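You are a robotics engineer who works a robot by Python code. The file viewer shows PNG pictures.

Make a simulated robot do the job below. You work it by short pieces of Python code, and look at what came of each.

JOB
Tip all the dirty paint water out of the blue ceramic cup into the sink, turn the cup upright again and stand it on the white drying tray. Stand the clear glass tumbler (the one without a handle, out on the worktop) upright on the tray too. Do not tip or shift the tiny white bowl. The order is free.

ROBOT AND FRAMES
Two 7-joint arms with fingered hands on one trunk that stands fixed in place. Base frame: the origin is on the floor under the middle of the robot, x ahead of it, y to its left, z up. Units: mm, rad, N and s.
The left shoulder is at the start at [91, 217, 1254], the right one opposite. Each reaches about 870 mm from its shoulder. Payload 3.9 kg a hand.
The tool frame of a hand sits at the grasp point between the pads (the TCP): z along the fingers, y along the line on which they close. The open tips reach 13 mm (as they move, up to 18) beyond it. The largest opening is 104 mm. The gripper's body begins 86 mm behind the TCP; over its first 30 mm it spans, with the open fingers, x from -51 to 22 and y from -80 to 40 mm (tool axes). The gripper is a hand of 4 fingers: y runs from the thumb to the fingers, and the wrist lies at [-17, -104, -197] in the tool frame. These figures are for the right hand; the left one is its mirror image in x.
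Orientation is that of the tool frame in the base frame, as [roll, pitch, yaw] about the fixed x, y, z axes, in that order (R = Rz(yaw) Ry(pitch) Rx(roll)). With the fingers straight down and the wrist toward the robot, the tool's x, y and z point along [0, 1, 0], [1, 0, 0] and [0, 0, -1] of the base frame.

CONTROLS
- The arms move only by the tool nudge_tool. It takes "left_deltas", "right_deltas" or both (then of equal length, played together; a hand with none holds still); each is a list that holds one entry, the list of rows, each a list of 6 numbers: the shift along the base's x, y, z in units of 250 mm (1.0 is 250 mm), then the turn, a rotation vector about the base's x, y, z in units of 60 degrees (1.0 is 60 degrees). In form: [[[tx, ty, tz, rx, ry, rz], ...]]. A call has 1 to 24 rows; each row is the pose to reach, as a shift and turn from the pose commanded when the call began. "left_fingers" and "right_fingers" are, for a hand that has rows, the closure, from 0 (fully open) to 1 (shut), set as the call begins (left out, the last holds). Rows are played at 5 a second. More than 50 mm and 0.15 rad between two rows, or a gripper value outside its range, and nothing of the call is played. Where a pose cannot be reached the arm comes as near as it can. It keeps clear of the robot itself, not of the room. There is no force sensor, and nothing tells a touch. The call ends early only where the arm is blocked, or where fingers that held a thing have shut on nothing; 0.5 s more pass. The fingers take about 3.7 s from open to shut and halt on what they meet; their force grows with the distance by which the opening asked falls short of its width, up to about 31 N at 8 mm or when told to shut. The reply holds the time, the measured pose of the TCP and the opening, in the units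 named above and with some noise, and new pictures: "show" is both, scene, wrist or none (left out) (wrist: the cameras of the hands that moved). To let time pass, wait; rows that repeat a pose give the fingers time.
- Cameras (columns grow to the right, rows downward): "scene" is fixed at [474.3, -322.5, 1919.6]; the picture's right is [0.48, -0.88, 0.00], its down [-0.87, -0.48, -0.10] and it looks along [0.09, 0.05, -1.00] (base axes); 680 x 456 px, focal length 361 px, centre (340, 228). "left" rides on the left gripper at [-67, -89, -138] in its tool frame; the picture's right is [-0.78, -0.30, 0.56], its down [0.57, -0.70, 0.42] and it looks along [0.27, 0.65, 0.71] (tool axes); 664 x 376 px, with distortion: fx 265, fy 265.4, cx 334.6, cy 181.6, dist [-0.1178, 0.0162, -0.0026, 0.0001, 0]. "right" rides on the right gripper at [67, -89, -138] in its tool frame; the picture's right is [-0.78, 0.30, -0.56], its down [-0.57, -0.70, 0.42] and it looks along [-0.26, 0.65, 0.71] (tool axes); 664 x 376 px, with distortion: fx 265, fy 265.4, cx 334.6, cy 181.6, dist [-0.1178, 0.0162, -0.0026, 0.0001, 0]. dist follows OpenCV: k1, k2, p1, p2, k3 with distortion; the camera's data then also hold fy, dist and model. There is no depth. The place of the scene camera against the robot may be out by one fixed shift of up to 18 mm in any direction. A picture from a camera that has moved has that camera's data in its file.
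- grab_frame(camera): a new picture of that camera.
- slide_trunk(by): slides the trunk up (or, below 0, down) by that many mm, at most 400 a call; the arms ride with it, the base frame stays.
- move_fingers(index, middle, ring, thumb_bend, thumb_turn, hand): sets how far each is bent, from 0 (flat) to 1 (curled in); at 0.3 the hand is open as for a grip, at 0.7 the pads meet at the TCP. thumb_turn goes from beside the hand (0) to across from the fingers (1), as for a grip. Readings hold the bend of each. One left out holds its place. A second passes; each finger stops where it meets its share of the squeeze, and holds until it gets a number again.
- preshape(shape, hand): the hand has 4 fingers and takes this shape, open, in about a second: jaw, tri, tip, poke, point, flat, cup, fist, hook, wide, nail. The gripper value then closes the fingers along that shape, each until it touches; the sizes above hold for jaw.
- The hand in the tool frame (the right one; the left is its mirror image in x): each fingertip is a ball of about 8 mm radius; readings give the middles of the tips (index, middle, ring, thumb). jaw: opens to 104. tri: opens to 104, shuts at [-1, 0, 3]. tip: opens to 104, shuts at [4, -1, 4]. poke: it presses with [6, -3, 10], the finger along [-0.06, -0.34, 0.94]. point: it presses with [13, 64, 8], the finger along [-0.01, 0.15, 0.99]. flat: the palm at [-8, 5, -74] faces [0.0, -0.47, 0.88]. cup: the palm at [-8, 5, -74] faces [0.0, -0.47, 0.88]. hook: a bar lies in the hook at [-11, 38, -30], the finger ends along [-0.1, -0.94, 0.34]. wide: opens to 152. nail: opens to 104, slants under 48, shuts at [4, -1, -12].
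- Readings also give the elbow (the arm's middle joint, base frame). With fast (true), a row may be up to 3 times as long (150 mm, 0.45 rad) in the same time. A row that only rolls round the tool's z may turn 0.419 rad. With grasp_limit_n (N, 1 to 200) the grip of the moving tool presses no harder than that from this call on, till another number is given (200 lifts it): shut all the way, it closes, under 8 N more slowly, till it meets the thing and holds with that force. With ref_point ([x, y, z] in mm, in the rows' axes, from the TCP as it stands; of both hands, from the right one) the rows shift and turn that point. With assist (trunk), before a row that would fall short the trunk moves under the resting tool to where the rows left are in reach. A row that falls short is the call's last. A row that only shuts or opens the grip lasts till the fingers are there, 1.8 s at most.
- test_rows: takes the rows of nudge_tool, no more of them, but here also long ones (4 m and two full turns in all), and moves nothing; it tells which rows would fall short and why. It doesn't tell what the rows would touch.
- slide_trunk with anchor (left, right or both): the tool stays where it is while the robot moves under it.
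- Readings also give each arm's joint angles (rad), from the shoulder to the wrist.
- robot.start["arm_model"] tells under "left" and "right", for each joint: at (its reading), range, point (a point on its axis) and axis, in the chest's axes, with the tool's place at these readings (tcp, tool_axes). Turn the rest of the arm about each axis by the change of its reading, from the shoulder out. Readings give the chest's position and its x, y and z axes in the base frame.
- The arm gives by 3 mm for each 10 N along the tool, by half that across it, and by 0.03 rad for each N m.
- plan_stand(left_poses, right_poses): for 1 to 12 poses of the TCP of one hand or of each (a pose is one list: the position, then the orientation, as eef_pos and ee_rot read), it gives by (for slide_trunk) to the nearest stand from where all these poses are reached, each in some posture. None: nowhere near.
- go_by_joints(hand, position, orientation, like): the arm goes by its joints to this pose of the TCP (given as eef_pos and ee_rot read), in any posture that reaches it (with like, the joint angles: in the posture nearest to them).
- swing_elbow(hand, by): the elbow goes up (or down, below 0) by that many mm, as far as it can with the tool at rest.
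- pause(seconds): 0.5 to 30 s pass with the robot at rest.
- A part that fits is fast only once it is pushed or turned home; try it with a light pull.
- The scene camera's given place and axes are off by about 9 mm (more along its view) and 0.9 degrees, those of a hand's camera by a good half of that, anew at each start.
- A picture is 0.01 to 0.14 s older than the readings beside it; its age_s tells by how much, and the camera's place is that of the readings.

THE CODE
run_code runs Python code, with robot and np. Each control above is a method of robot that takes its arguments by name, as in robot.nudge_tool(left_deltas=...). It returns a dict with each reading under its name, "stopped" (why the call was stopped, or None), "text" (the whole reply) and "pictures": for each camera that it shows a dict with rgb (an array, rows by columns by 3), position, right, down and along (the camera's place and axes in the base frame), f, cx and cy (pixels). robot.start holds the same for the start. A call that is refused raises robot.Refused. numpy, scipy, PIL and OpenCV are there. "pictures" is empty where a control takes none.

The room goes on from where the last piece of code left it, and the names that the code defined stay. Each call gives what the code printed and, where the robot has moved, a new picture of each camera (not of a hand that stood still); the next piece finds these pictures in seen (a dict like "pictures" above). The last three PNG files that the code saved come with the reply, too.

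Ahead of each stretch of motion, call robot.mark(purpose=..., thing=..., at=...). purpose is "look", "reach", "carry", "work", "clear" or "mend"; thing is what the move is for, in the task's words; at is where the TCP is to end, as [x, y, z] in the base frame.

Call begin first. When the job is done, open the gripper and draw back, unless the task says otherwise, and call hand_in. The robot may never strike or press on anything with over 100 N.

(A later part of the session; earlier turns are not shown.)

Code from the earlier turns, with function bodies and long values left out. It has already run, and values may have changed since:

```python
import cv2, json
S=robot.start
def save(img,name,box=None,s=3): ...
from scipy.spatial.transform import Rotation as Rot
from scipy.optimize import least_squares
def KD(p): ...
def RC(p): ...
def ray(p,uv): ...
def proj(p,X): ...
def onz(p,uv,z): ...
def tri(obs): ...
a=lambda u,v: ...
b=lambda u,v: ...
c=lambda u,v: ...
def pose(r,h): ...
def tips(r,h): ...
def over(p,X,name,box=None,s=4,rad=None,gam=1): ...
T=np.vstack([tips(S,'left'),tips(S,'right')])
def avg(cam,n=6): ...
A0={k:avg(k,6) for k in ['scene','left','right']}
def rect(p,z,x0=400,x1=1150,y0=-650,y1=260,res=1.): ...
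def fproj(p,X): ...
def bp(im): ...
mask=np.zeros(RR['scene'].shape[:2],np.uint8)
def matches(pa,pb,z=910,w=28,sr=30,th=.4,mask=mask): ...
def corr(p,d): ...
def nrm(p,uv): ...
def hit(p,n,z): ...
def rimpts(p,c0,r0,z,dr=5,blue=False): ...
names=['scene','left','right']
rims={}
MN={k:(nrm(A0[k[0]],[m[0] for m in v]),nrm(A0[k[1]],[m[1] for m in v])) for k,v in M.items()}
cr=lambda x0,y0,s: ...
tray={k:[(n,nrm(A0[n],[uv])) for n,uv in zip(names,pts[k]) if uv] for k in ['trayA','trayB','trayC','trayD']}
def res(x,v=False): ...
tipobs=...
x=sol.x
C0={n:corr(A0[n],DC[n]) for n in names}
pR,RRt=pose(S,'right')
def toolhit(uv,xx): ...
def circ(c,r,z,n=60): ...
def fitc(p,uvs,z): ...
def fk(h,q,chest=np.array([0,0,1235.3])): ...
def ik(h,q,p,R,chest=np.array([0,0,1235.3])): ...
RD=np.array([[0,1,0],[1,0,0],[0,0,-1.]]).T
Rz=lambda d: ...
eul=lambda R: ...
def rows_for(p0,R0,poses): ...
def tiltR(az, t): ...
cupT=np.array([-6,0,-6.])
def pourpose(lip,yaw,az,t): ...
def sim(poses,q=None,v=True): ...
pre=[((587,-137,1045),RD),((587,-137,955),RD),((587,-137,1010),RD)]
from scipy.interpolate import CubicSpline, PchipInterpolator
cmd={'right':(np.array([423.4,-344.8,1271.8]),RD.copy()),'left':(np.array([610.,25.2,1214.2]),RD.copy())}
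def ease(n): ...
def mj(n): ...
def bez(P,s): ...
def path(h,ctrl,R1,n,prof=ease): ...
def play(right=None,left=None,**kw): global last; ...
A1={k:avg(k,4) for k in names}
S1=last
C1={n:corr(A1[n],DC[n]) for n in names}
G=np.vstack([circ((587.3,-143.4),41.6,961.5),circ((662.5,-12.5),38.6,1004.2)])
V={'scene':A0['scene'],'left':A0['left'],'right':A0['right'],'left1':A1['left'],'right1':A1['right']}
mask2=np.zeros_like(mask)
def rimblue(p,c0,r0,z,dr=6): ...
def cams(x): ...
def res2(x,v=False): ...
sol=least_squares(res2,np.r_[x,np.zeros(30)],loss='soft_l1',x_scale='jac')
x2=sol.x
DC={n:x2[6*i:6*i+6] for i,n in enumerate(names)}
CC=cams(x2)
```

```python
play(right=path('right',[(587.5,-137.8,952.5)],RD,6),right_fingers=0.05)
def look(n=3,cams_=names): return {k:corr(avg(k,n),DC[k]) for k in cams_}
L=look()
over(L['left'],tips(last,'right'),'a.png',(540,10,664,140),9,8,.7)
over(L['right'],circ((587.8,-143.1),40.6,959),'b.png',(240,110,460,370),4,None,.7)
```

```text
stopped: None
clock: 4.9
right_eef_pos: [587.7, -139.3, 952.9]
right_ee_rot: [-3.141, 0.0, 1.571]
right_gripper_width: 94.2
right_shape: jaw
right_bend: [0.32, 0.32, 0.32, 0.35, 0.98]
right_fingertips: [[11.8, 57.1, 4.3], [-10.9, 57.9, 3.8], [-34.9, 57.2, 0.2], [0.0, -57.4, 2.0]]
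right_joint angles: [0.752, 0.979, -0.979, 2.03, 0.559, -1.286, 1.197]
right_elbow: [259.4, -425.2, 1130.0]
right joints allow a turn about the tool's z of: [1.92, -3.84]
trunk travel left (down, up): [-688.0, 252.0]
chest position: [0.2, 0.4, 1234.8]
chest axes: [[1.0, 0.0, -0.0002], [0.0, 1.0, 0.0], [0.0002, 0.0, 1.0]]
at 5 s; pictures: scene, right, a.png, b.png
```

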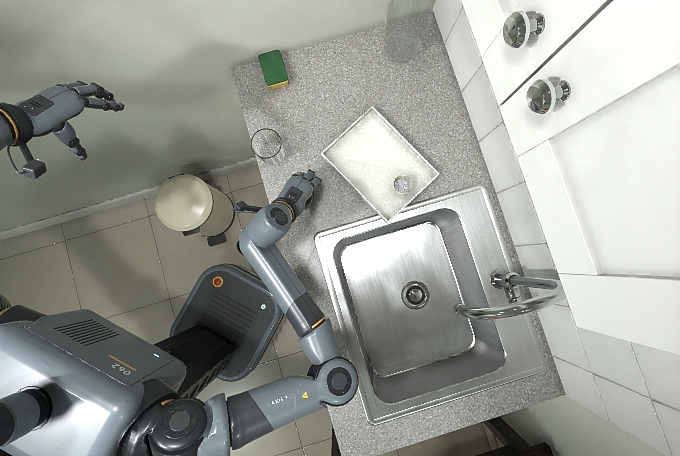

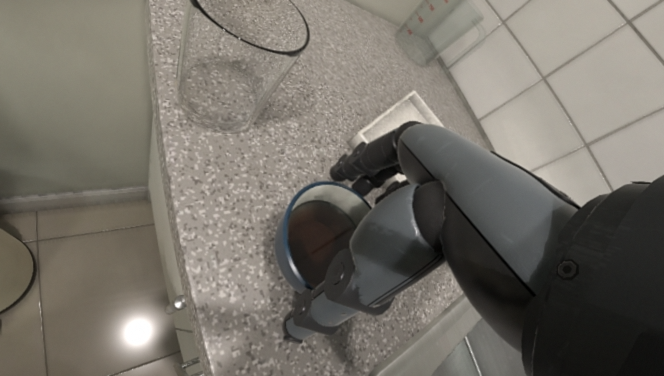

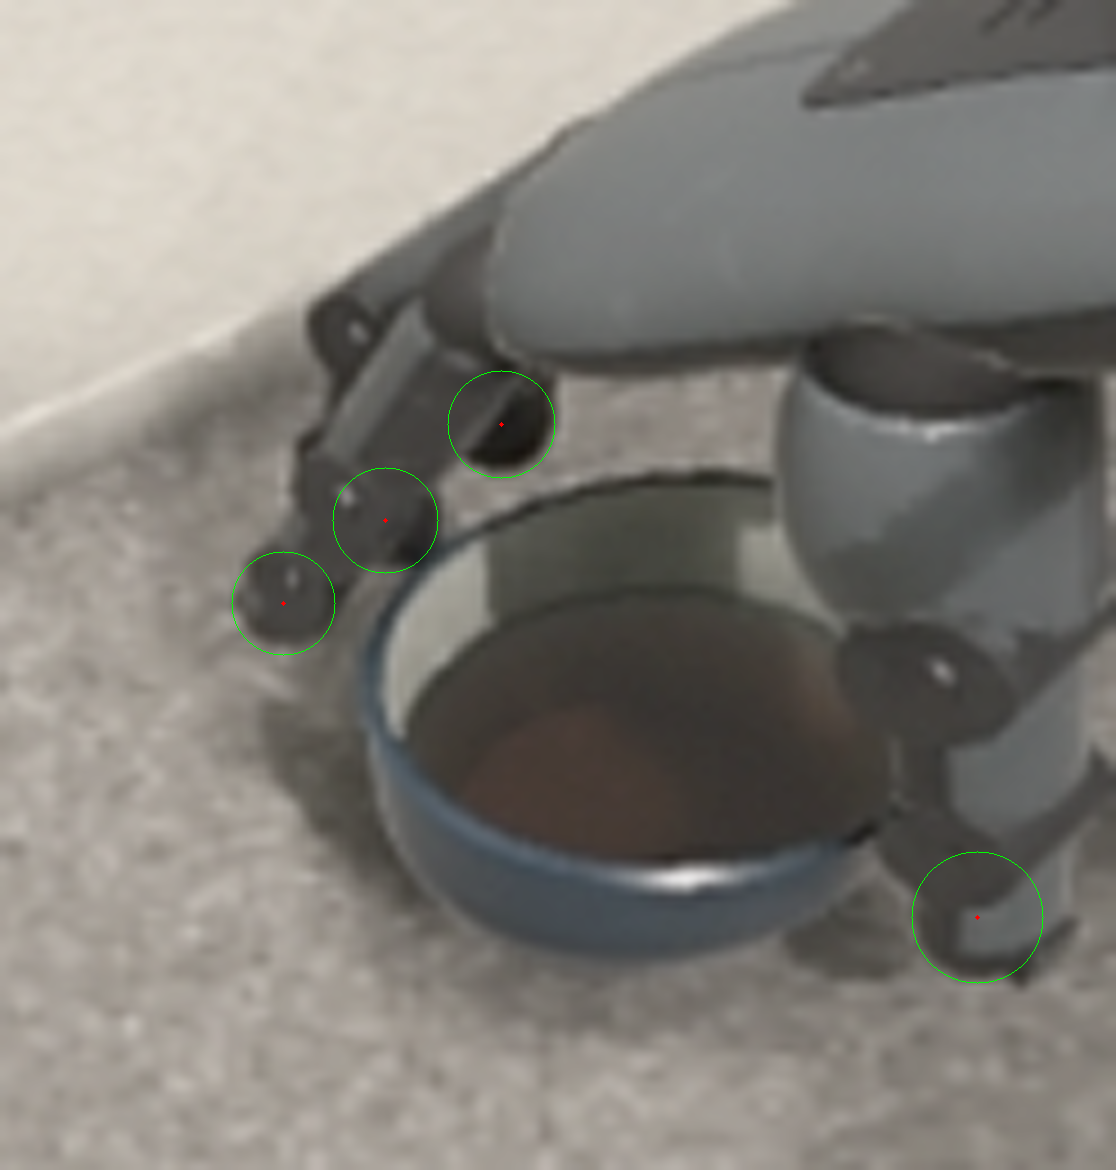

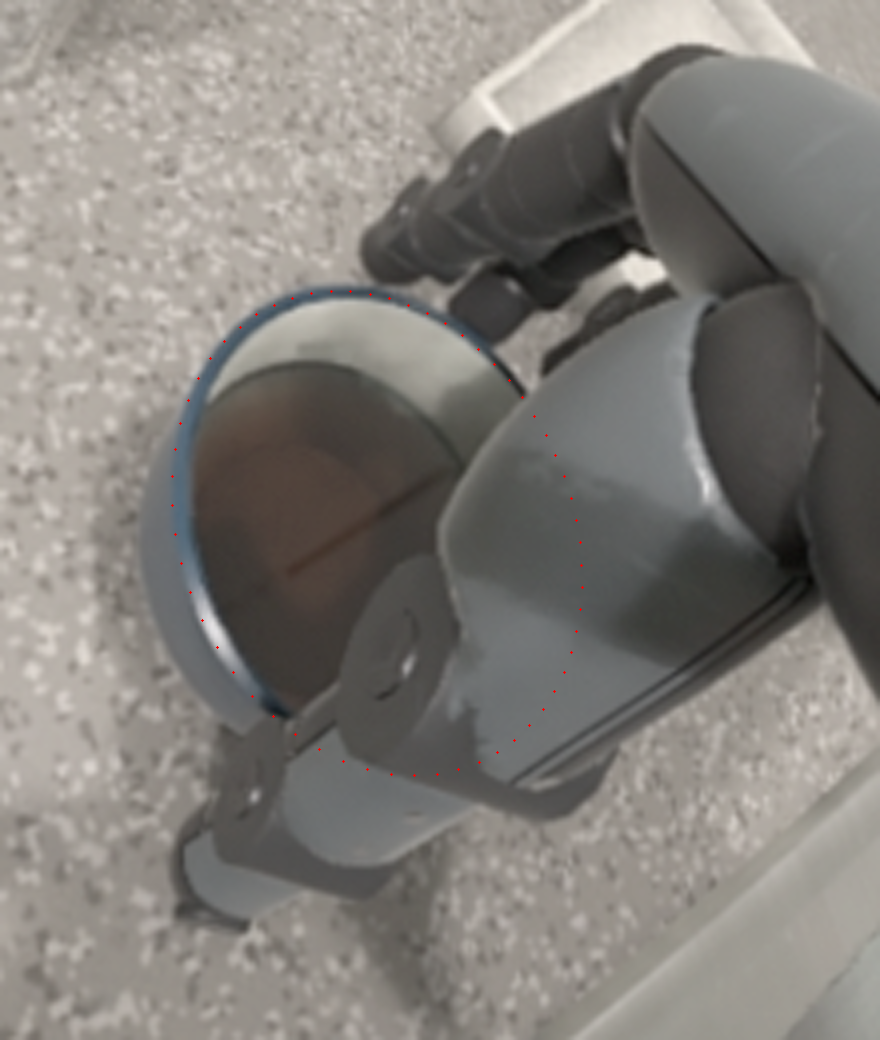

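```python
play(right=[cmd['right']],right_fingers=1.0,grasp_limit_n=14)
L=look()
over(L['left'],circ((587.8,-143.1),40.6,959),'a.png',(540,10,664,140),9,None,.7)
over(L['right'],circ((587.8,-143.1),40.6,959),'b.png',(240,110,460,370),4,None,.7)
```

```text
stopped: None
clock: 6.7
right_eef_pos: [587.9, -139.1, 953.3]
right_ee_rot: [-3.141, 0.0, 1.571]
right_gripper_width: 85.0
right_shape: jaw
right_bend: [0.39, 0.41, 0.43, 0.37, 0.99]
right_fingertips: [[11.1, 45.8, 5.7], [-11.5, 44.6, 4.0], [-33.2, 43.0, 0.3], [0.3, -44.3, 4.5]]
right_joint angles: [0.752, 0.979, -0.979, 2.03, 0.559, -1.286, 1.197]
right_elbow: [259.8, -425.2, 1130.4]
right joints allow a turn about the tool's z of: [1.92, -3.84]
trunk travel left (down, up): [-688.0, 252.0]
chest position: [0.2, 0.5, 1234.8]
chest axes: [[1.0, 0.0, -0.0001], [0.0, 1.0, -0.0001], [0.0001, 0.0001, 1.0]]
at 7 s; pictures: scene, right, a.png, b.png
```

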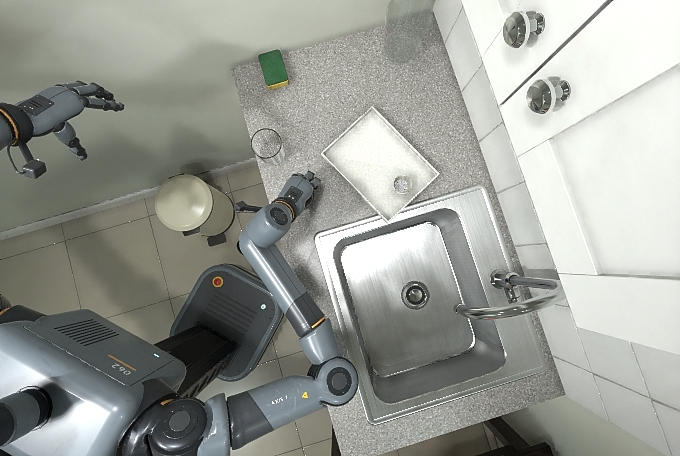

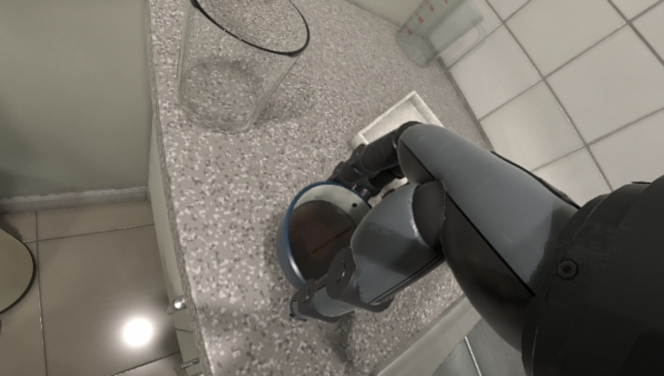

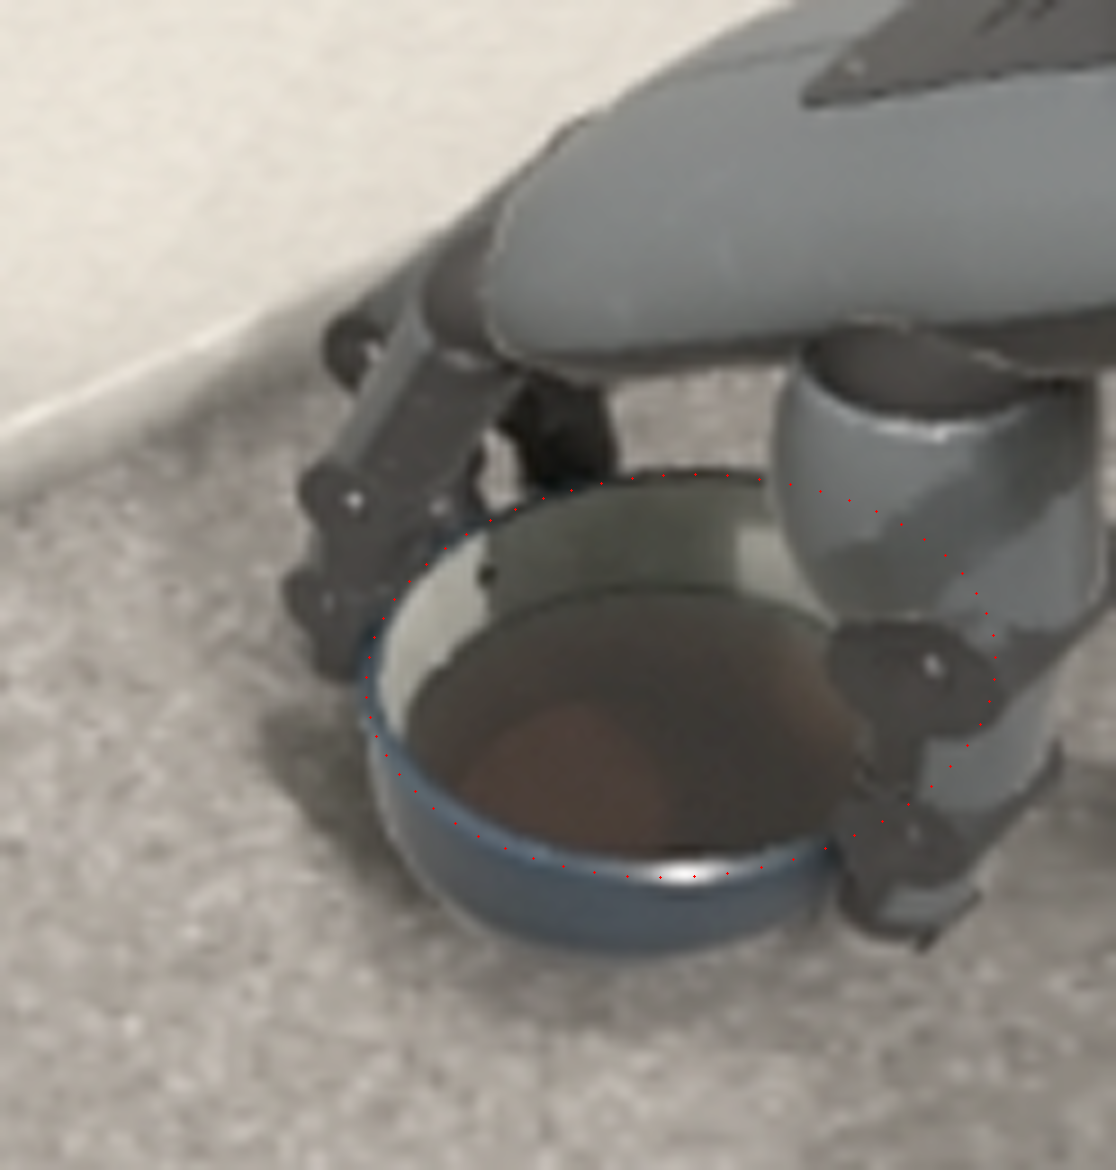

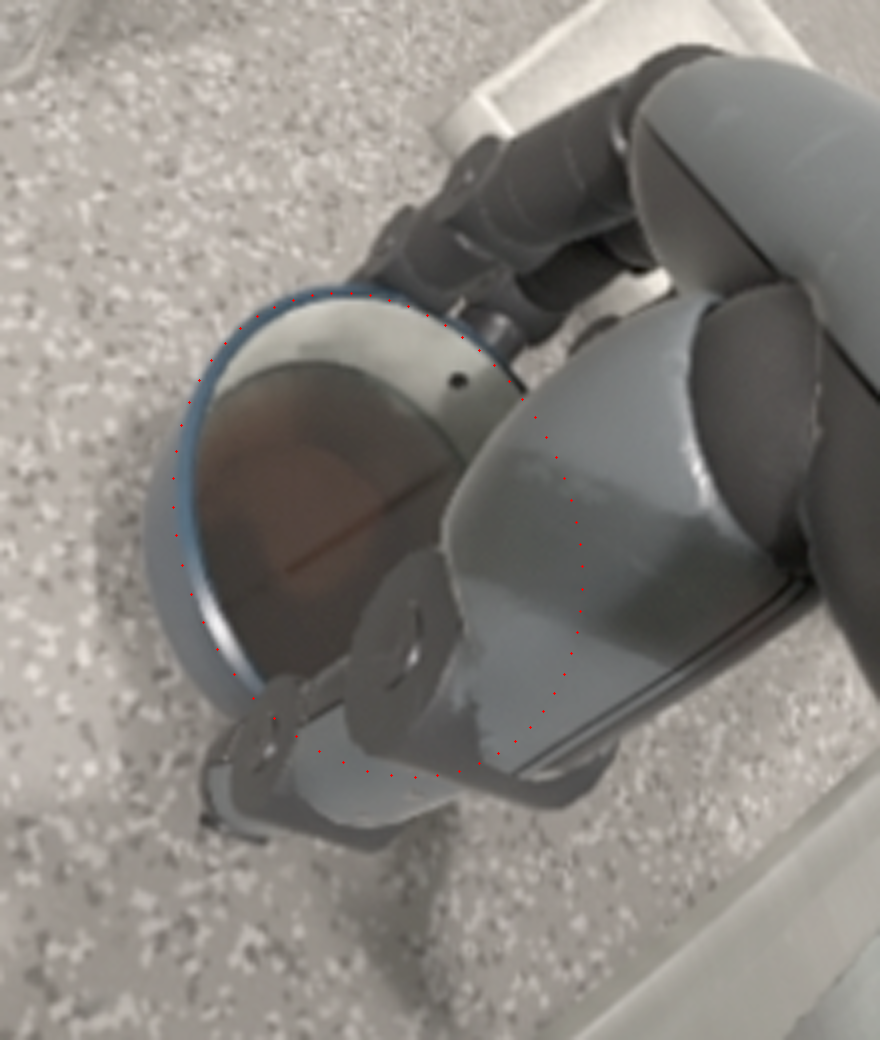

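```python
Lg=L;Sg=last
robot.mark(purpose='carry',thing='blue ceramic cup',at=[520,-465,995])
play(right=path('right',[(586,-143,992)],RD,6))
L=look()
def intool(r,X): p,R=pose(r,'right');return p+np.asarray(X)@R.T
rimT=circ((-4.5,0),40.6,-6)
over(L['left'],intool(last,rimT),'a.png',(540,0,664,130),9,None,.7)
over(L['right'],intool(last,rimT),'b.png',(240,110,460,370),4,None,.7)
```

```text
stopped: None
clock: 8.8
right_eef_pos: [585.3, -142.9, 991.9]
right_ee_rot: [-3.141, 0.0, 1.571]
right_gripper_width: 83.7
right_shape: jaw
right_bend: [0.4, 0.41, 0.43, 0.37, 0.99]
right_fingertips: [[10.8, 44.6, 6.2], [-11.5, 44.6, 4.0], [-33.2, 43.0, 0.3], [0.3, -44.3, 4.5]]
right_joint angles: [0.796, 1.028, -0.93, 2.087, 0.649, -1.34, 1.182]
right_elbow: [262.6, -431.3, 1149.3]
right joints allow a turn about the tool's z of: [1.92, -3.84]
trunk travel left (down, up): [-688.0, 252.0]
chest position: [0.4, 0.3, 1235.4]
chest axes: [[1.0, 0.0, -0.0003], [0.0, 1.0, 0.0001], [0.0003, -0.0001, 1.0]]
at 9 s; pictures: scene, right, a.png, b.png
```

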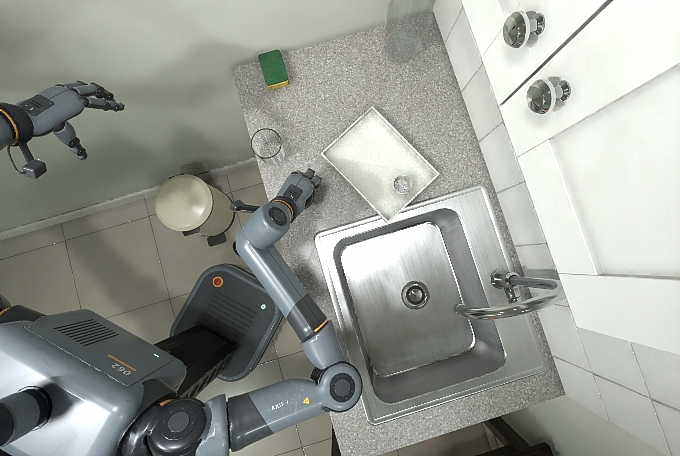

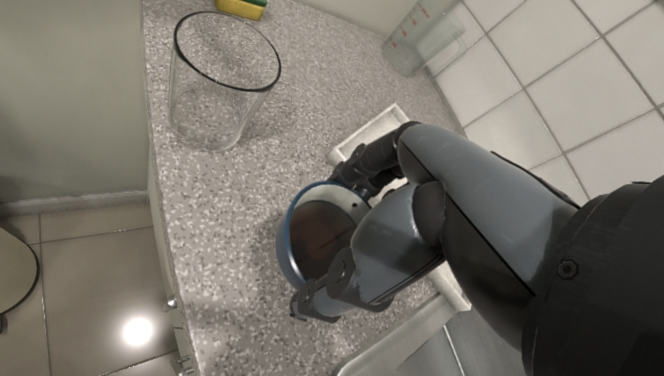

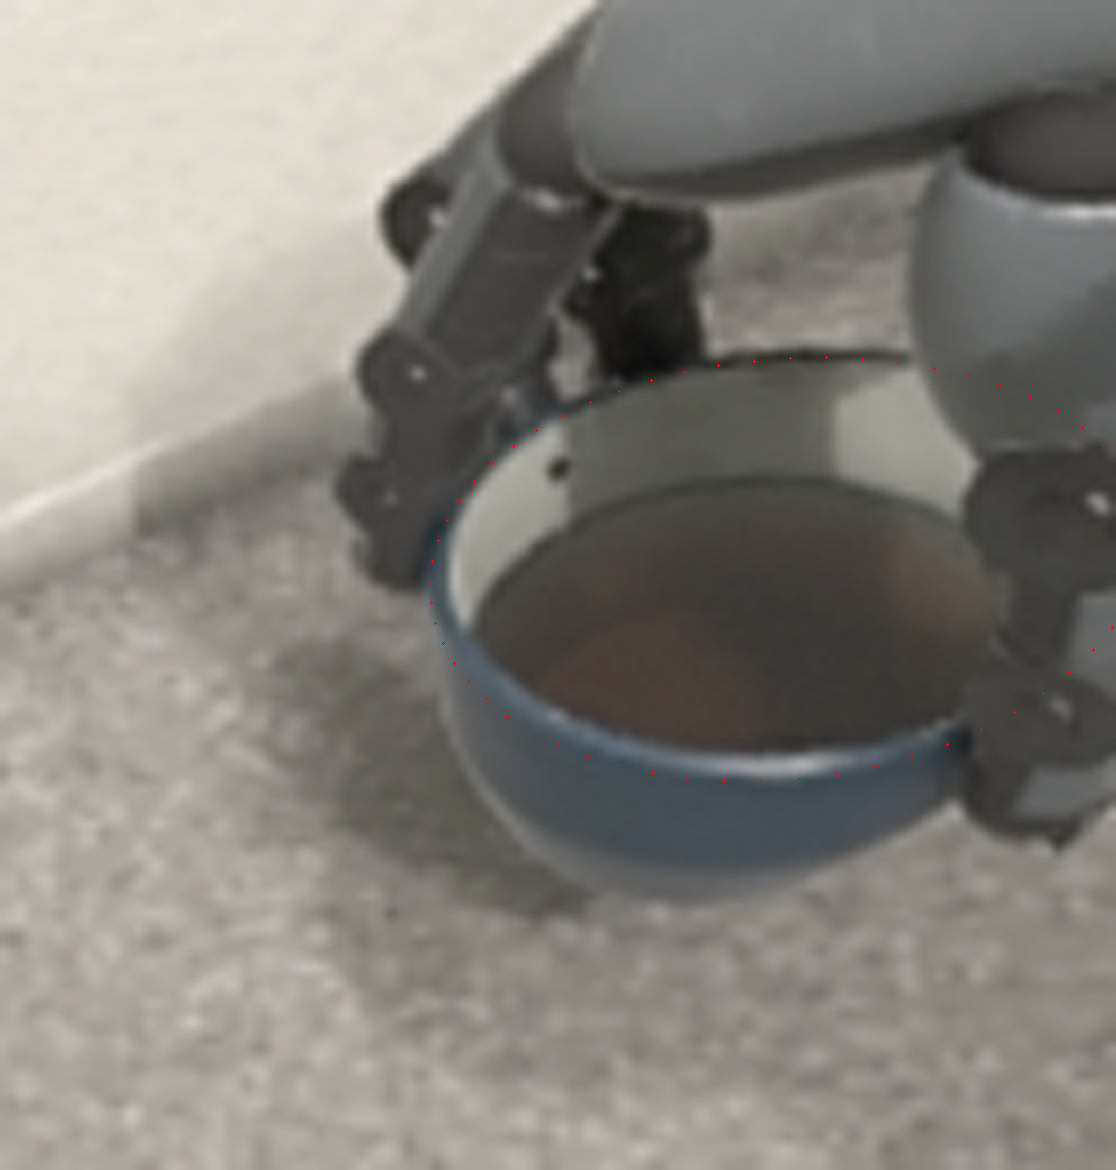

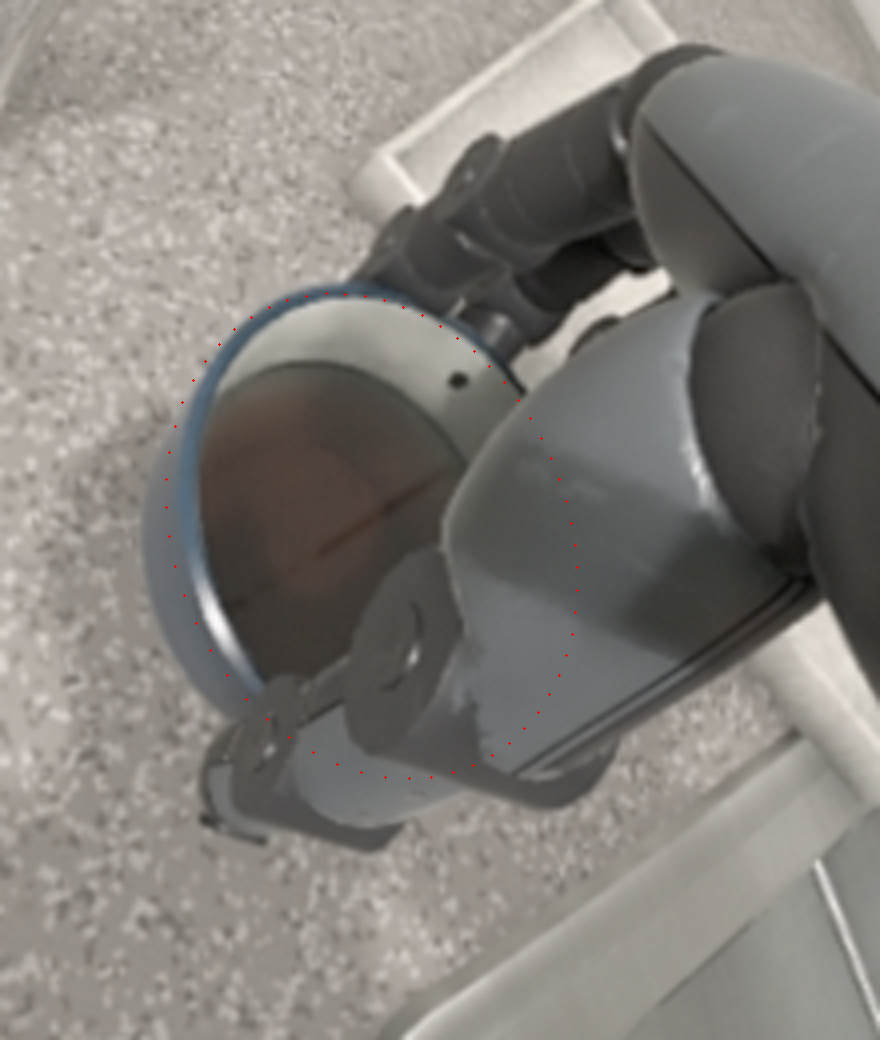

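```python
p=CC['scene']
sp=np.array([517,-599.]);bs=np.array([648,-727.]);nn=np.array([bs[1]-sp[1],sp[0]-bs[0],0])
tap=[]
for uv in [(459,309),(475,314),(500,312),(525,307),(545,300),(557,290),(545,284),(520,281)]:
    o,d=ray(p,uv);tap.append(o+d*((np.r_[sp,0]-o)@nn)/(d@nn))
tap=np.array(tap);print(tap.round())
cupT=np.array([-5.5,0,-6.])
tk=[0,12,30,50,70,90,108]
lipf=PchipInterpolator(tk,[(522,-425,985),(521,-440,975),(519,-462,966),(517,-478,965),(516,-488,972),(516,-493,993),(516,-495,1018)])
def PP(t): return pourpose(lipf(t),20*t/108,82,t)
q=np.array(last['right_joint angles'])
for p_,R_ in path('right',[PP(0)[0]],RD,20): q,e=ik('right',q,p_,R_)
for t in range(0,109,6):
    p_,R_=PP(t);q,e=ik('right',q,p_,R_);_,_,Pp,Ax=fk('right',q)
    fe=Pp[4]+Ax[4]*((Pp[5]-Pp[4])@Ax[4])
    hand=p_+np.array([[-51,y_,z_] for y_,z_ in [(50,0),(45,-50),(20,-100),(-30,-129),(-70,-110)]])@R_.T
    dm=lambda X:np.linalg.norm(tap[:,None]-np.atleast_2d(X)[None],axis=2).min().round()
    print(t,p_.round(),q.round(2),'wr',Pp[5].round(),'fe',fe.round(),'cam',(p_+R_@[67,-89,-138]).round(),dm(hand),dm(Pp[5]),dm(fe))
```

```text
[[ 518. -600. 1116.]
 [ 520. -602. 1200.]
 [ 543. -624. 1241.]
 [ 570. -651. 1261.]
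 [ 599. -679. 1257.]
 [ 634. -713. 1217.]
 [ 650. -729. 1140.]
 [ 651. -730. 1031.]]
0 [ 516. -461.  979.] [ 0.24  1.95 -0.71  2.06  1.24 -0.43  0.72] wr [ 412. -477. 1176.] fe [ 379. -431. 1151.] cam [ 427. -394. 1117.] 94.0 167.0 221.0
6 [ 516. -469.  977.] [ 0.24  1.93 -0.71  2.06  1.1  -0.5   0.76] wr [ 415. -467. 1176.] fe [ 380. -426. 1147.] cam [ 428. -389. 1109.] 98.0 173.0 224.0
12 [ 517. -476.  977.] [ 0.24  1.91 -0.7   2.07  0.98 -0.58  0.78] wr [ 417. -456. 1175.] fe [ 380. -420. 1142.] cam [ 428. -385. 1100.] 103.0 181.0 228.0
18 [ 517. -484.  977.] [ 0.24  1.88 -0.7   2.08  0.87 -0.66  0.79] wr [ 418. -445. 1173.] fe [ 380. -413. 1136.] cam [ 427. -382. 1091.] 107.0 189.0 233.0
24 [ 517. -491.  977.] [ 0.24  1.85 -0.7   2.08  0.76 -0.74  0.78] wr [ 419. -433. 1169.] fe [ 380. -406. 1130.] cam [ 426. -379. 1081.] 111.0 199.0 238.0
30 [ 517. -496.  979.] [ 0.24  1.82 -0.71  2.09  0.66 -0.82  0.77] wr [ 419. -421. 1165.] fe [ 380. -398. 1123.] cam [ 424. -376. 1071.] 117.0 210.0 244.0
36 [ 517. -500.  982.] [ 0.25  1.79 -0.72  2.1   0.56 -0.91  0.75] wr [ 418. -408. 1159.] fe [ 379. -389. 1115.] cam [ 422. -373. 1062.] 125.0 221.0 252.0
42 [ 517. -503.  985.] [ 0.25  1.75 -0.73  2.11  0.46 -0.99  0.73] wr [ 416. -395. 1152.] fe [ 377. -381. 1106.] cam [ 420. -371. 1051.] 127.0 232.0 261.0
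48 [ 517. -505.  988.] [ 0.26  1.72 -0.76  2.12  0.36 -1.07  0.7 ] wr [ 414. -382. 1143.] fe [ 376. -372. 1095.] cam [ 417. -368. 1040.] 129.0 243.0 269.0
54 [ 517. -507.  991.] [ 0.27  1.68 -0.78  2.12  0.25 -1.15  0.67] wr [ 411. -369. 1132.] fe [ 374. -364. 1083.] cam [ 414. -367. 1029.] 127.0 254.0 278.0
60 [ 517. -507.  995.] [ 0.27  1.64 -0.81  2.11  0.14 -1.22  0.64] wr [ 407. -358. 1121.] fe [ 372. -357. 1071.] cam [ 412. -366. 1018.] 125.0 266.0 287.0
66 [ 517. -507. 1001.] [ 0.28  1.6  -0.85  2.11  0.04 -1.28  0.6 ] wr [ 404. -348. 1109.] fe [ 369. -351. 1058.] cam [ 409. -366. 1007.] 124.0 277.0 296.0
72 [ 517. -506. 1006.] [ 0.29  1.57 -0.88  2.09 -0.07 -1.34  0.56] wr [ 400. -338. 1096.] fe [ 367. -346. 1044.] cam [ 406. -367.  997.] 124.0 288.0 304.0
78 [ 517. -504. 1013.] [ 0.3   1.54 -0.92  2.08 -0.17 -1.39  0.53] wr [ 395. -331. 1084.] fe [ 365. -342. 1032.] cam [ 403. -369.  989.] 125.0 297.0 311.0
84 [ 517. -502. 1021.] [ 0.31  1.52 -0.96  2.06 -0.27 -1.43  0.49] wr [ 391. -324. 1072.] fe [ 362. -340. 1020.] cam [ 401. -373.  982.] 127.0 306.0 317.0
90 [ 516. -499. 1029.] [ 0.32  1.5  -0.99  2.04 -0.37 -1.47  0.45] wr [ 387. -320. 1060.] fe [ 360. -340. 1009.] cam [ 399. -377.  975.] 130.0 314.0 322.0
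96 [ 516. -496. 1037.] [ 0.33  1.48 -1.02  2.02 -0.47 -1.5   0.42] wr [ 382. -318. 1048.] fe [ 358. -342.  997.] cam [ 397. -383.  969.] 134.0 321.0 325.0
102 [ 515. -493. 1046.] [ 0.34  1.47 -1.06  1.99 -0.57 -1.53  0.39] wr [ 378. -317. 1035.] fe [ 357. -347.  986.] cam [ 396. -390.  964.] 139.0 326.0 327.0
108 [ 514. -490. 1054.] [ 0.34  1.46 -1.09  1.96 -0.67 -1.55  0.36] wr [ 374. -319. 1023.] fe [ 356. -353.  975.] cam [ 395. -398.  960.] 145.0 329.0 328.0
at 9 s; pictures: none, as the robot has not moved
```

```python
tk=[0,12,30,50,70,90,105]
lipf=PchipInterpolator(tk,[(522,-425,990),(521,-440,978),(519,-462,967),(517,-478,966),(516,-488,977),(516,-493,1010),(516,-495,1044)])
def PP(t): return pourpose(lipf(t),20*t/105,82,t)
robot.mark(purpose='carry',thing='blue ceramic cup',at=[float(v) for v in PP(0)[0].round()])
play(right=path('right',[(530,-300,1000),PP(0)[0]],RD,16,mj))
```

```text
stopped: None
clock: 12.4
right_eef_pos: [516.9, -462.1, 984.1]
right_ee_rot: [-3.141, 0.0, 1.571]
right_gripper_width: 84.8
right_shape: jaw
right_bend: [0.39, 0.41, 0.43, 0.37, 0.99]
right_fingertips: [[10.8, 44.6, 6.2], [-11.5, 44.6, 4.0], [-33.2, 43.0, 0.3], [0.7, -45.3, 3.9]]
right_joint angles: [0.237, 1.969, -0.693, 2.059, 1.283, -0.431, 0.691]
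right_elbow: [95.6, -495.5, 1334.2]
right joints allow a turn about the tool's z of: [2.443, 0.0]
trunk travel left (down, up): [-688.0, 252.0]
chest position: [0.5, 0.8, 1233.6]
chest axes: [[1.0, 0.0, -0.0003], [0.0, 1.0, 0.0002], [0.0003, -0.0002, 1.0]]
at 13 s; pictures: scene, right
```

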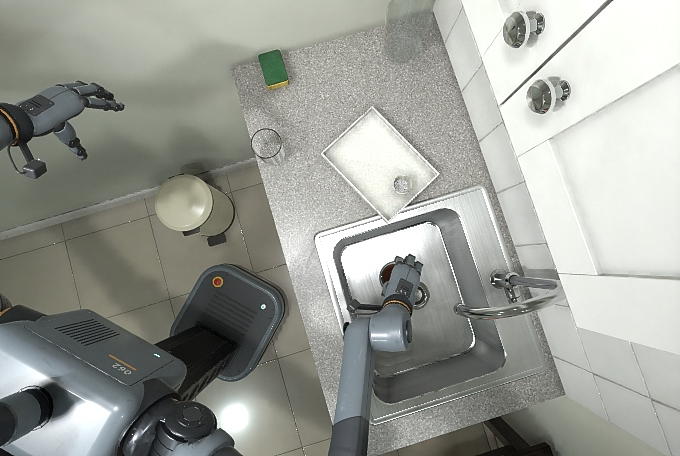

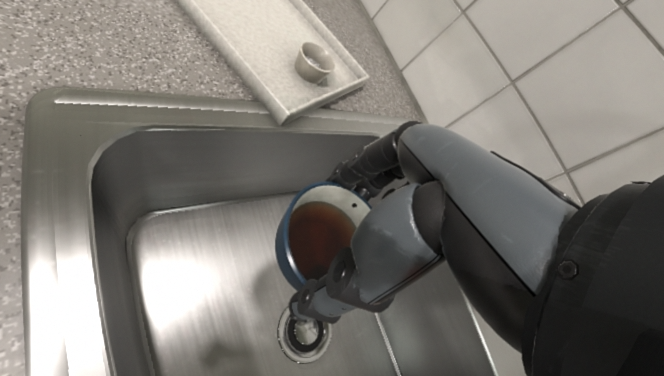

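```python
Lsink=look(3,['right'])
robot.mark(purpose='work',thing='blue ceramic cup: tip the paint water into the sink',at=[float(v) for v in PP(105)[0].round()])
ts=[2,7,13,19,24,28,31.5,35,38,41,44,47,50,53,56,59,62,65,68,71,74,77,80,82]
play(right=[PP(t) for t in ts])
L=look(2,['right'])
over(L['right'],intool(last,rimT),'b.png',(160,110,460,370),4,None,.7)
```

```text
stopped: None
clock: 18.4
right_eef_pos: [517.8, -502.4, 1028.7]
right_ee_rot: [-2.363, 1.37, 2.49]
right_gripper_width: 79.3
right_shape: jaw
right_bend: [0.41, 0.42, 0.44, 0.4, 0.99]
right_fingertips: [[11.5, 44.3, 5.8], [-10.4, 44.2, 4.4], [-33.6, 41.1, 0.3], [0.4, -44.7, 3.3]]
right_joint angles: [0.305, 1.555, -0.923, 2.093, -0.218, -1.41, 0.492]
right_elbow: [127.1, -506.4, 1220.3]
right joints allow a turn about the tool's z of: [3.142, -3.316]
trunk travel left (down, up): [-688.0, 252.0]
chest position: [-0.4, -0.7, 1235.2]
chest axes: [[1.0, 0.0, -0.0003], [0.0, 1.0, 0.0001], [0.0003, -0.0001, 1.0]]
at 19 s; pictures: scene, right, b.png
```

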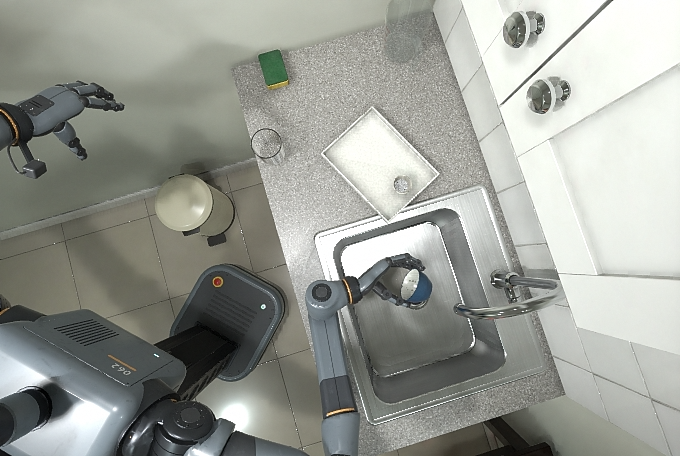

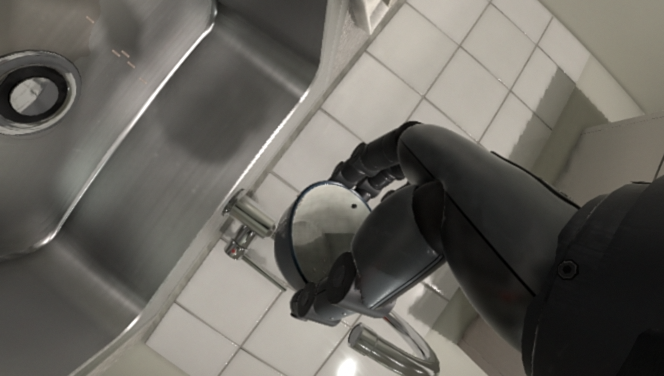

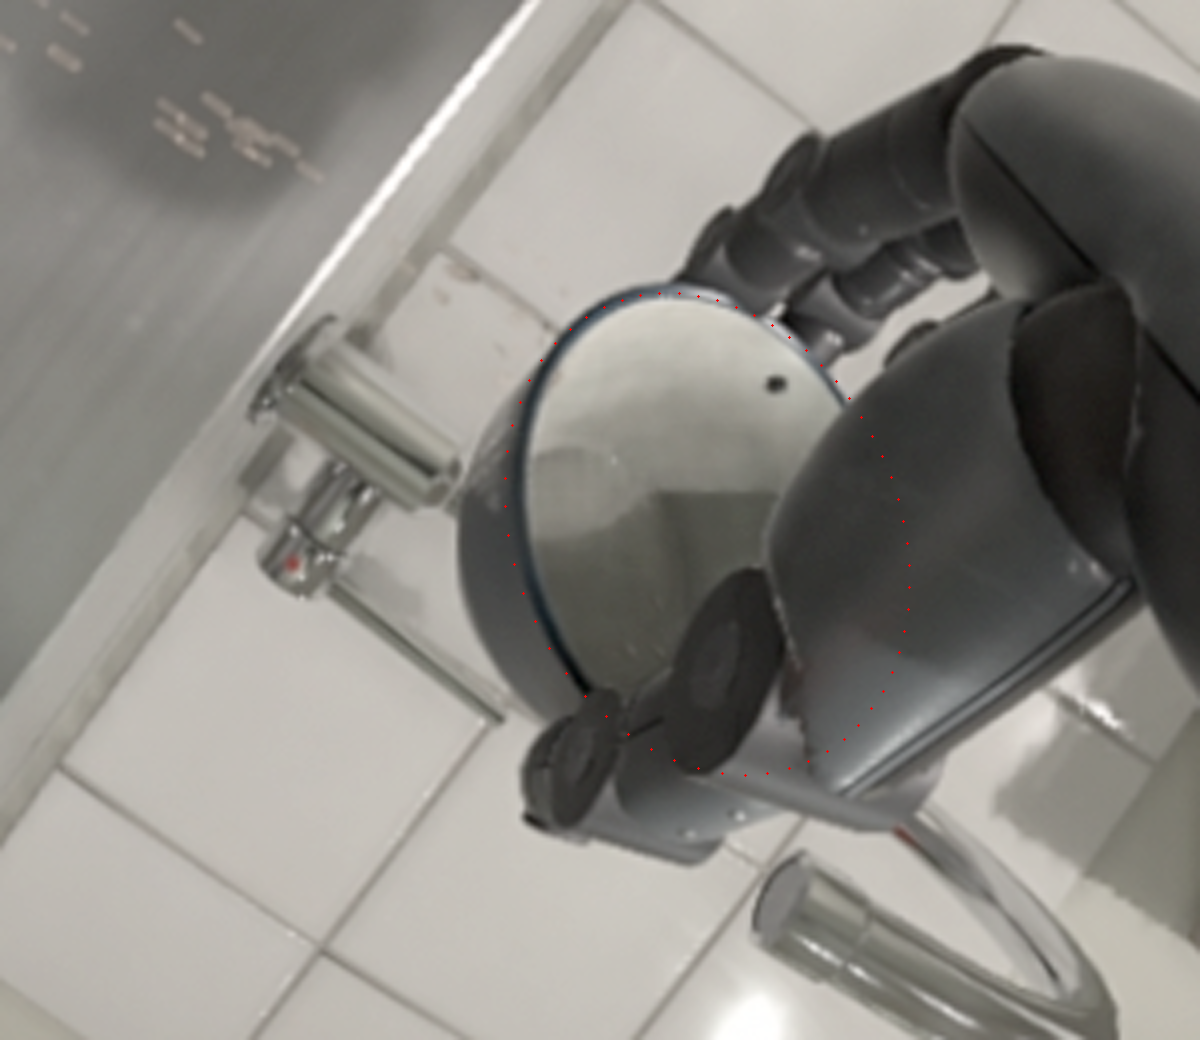

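```python
play(right=[PP(t) for t in [84,88,93,98,102,104.5,105,105,105,105,105]])
L=look(1,['right','scene'])
over(L['right'],None,'b.png',(60,0,460,370),3,None,.7)
over(L['scene'],None,'a.png',(300,200,500,380),6)
```

```text
stopped: None
clock: 25.6
right_eef_pos: [515.6, -492.1, 1080.3]
right_ee_rot: [-0.487, 1.274, -1.87]
right_gripper_width: 78.1
right_shape: jaw
right_bend: [0.41, 0.42, 0.44, 0.41, 0.99]
right_fingertips: [[11.3, 42.5, 6.1], [-10.4, 44.2, 4.4], [-33.6, 41.1, 0.3], [0.4, -44.7, 3.3]]
right_joint angles: [0.325, 1.531, -1.011, 2.042, -0.572, -1.525, 0.342]
right_elbow: [131.4, -505.0, 1211.4]
right joints allow a turn about the tool's z of: [2.967, -1.571]
trunk travel left (down, up): [-688.0, 252.0]
chest position: [-0.4, -0.8, 1235.2]
chest axes: [[1.0, 0.0, -0.0002], [0.0, 1.0, 0.0002], [0.0002, -0.0002, 1.0]]
at 26 s; pictures: scene, right, b.png, a.png
```

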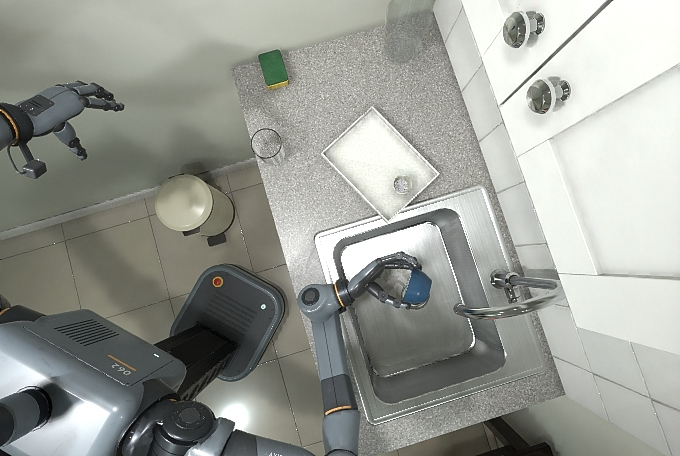

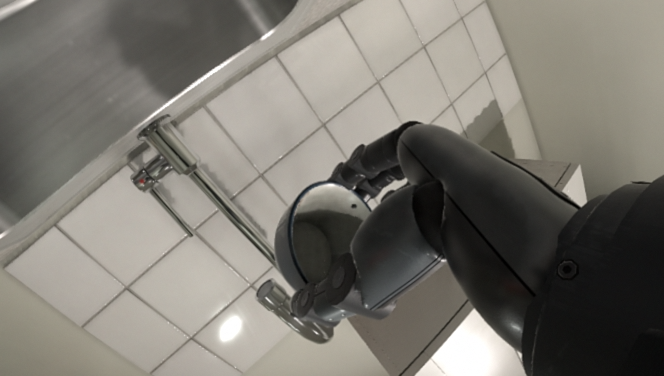

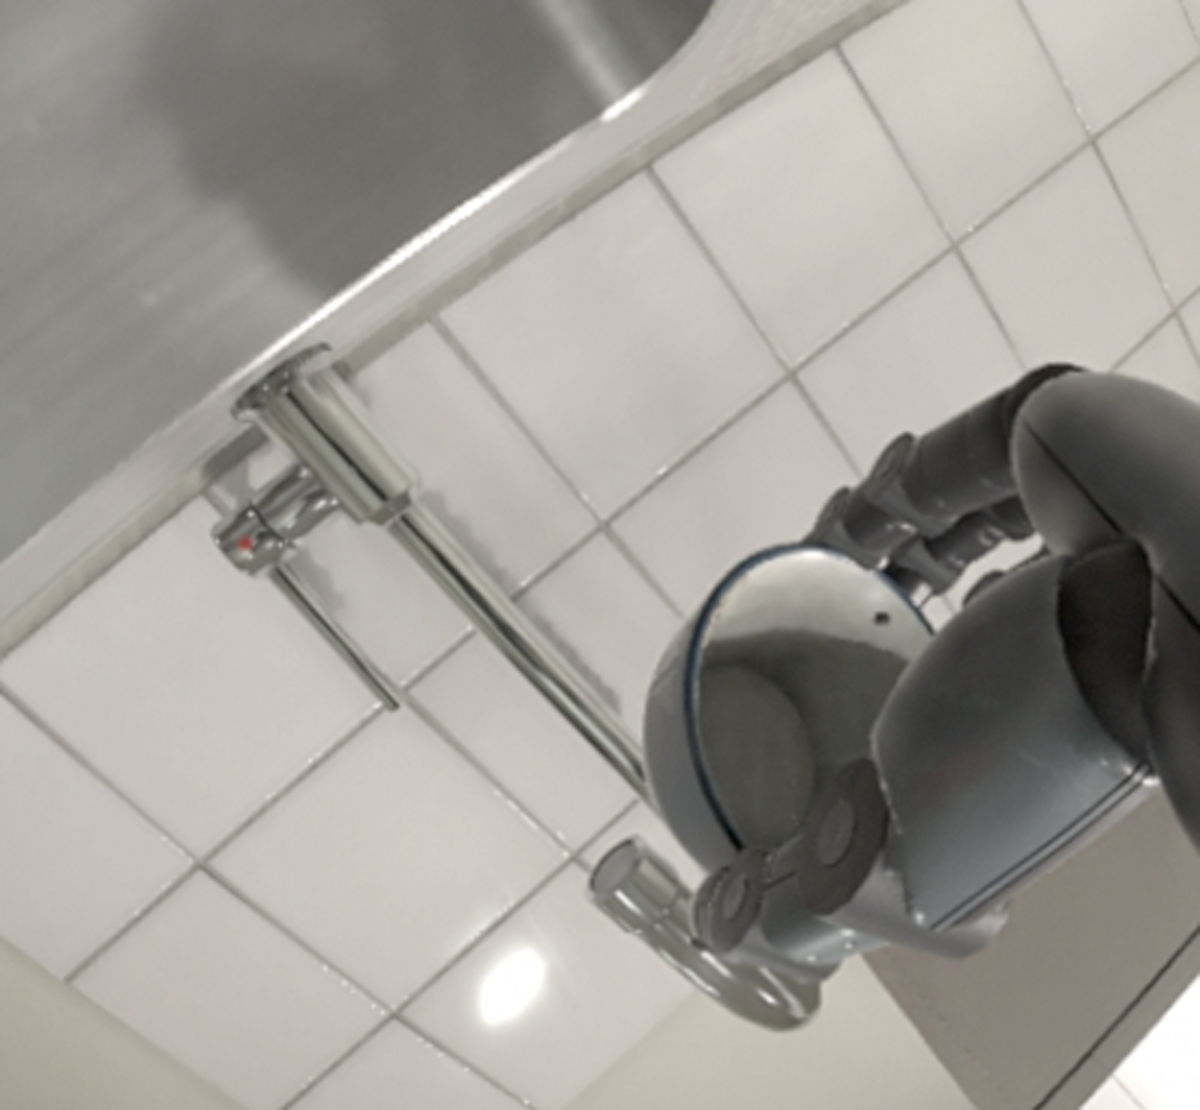

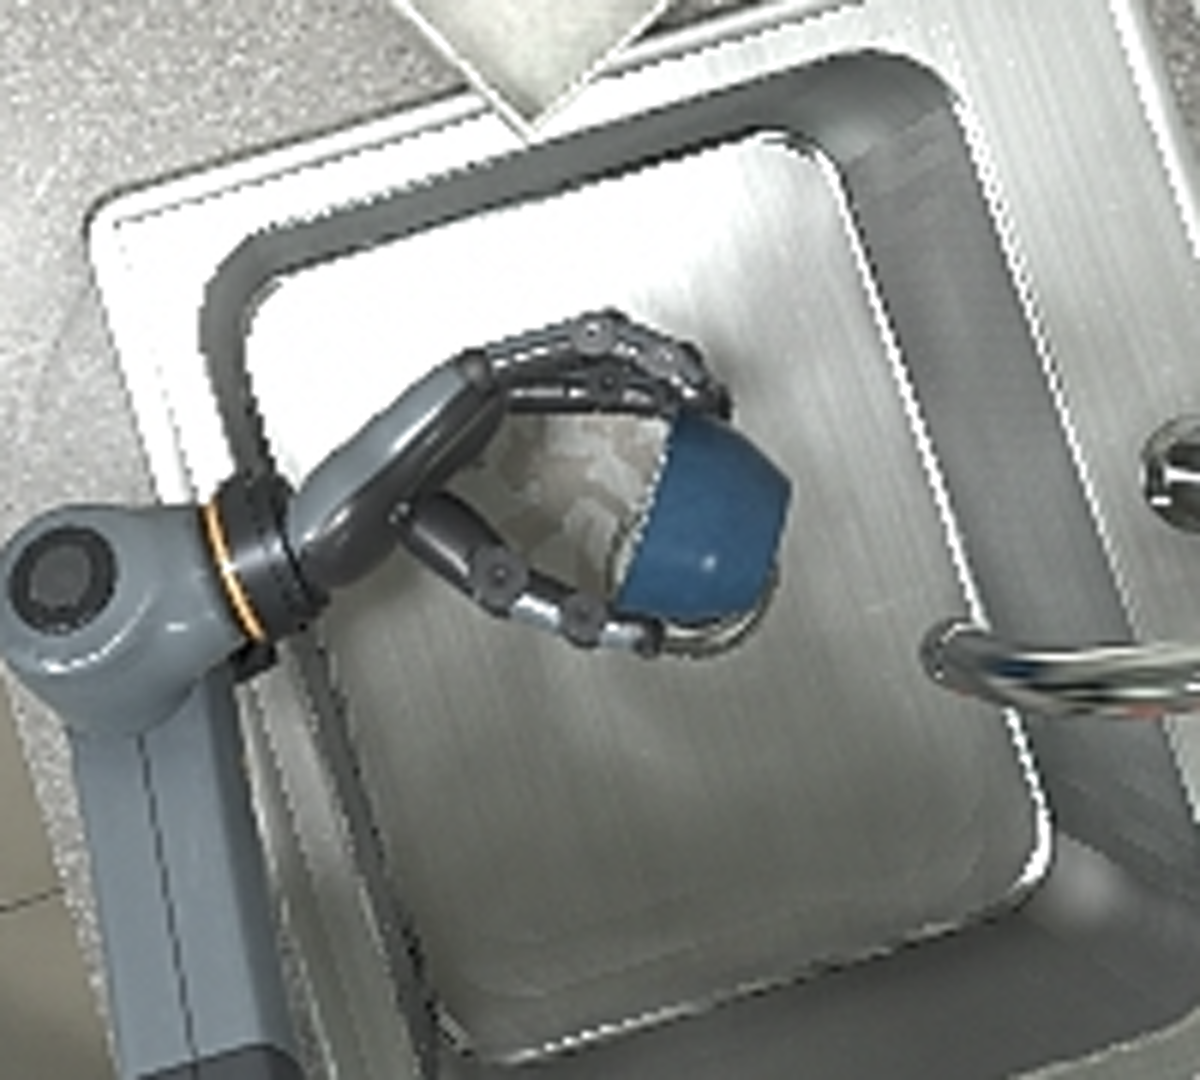

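```python
L=look(1,['right'])
over(L['right'],None,'b.png',(120,60,400,330),4,None,.7)
B_=np.array([724.6,-137.1]);u_=np.array([.951,-.309]);v_=np.array([-.310,-.951])
cupP=B_+55*u_+146*v_;glP=B_+55*u_+49*v_;print(cupP,glP)
for z in (990,1030):
    print(robot.plan_stand(right_poses=[[glP[0],glP[1]+5,z]+list(eul(RD))])['text'])
over(Lsink['right'],np.vstack([circ((750.5,-374.5),25,946),circ(cupP,24,915),circ(cupP,42,963)]),'a.png',(170,0,390,140),6,None,1.3)
over(CC['left'],np.vstack([circ(glP,34,915),circ(cupP,24,915)]),'c.png',(440,0,664,180),6,None,1.3)
```

```text
[ 731.645 -292.941] [ 761.715 -200.694]
by: 0.0
by: 0.0
at 26 s; pictures: scene, b.png, a.png, c.png
```

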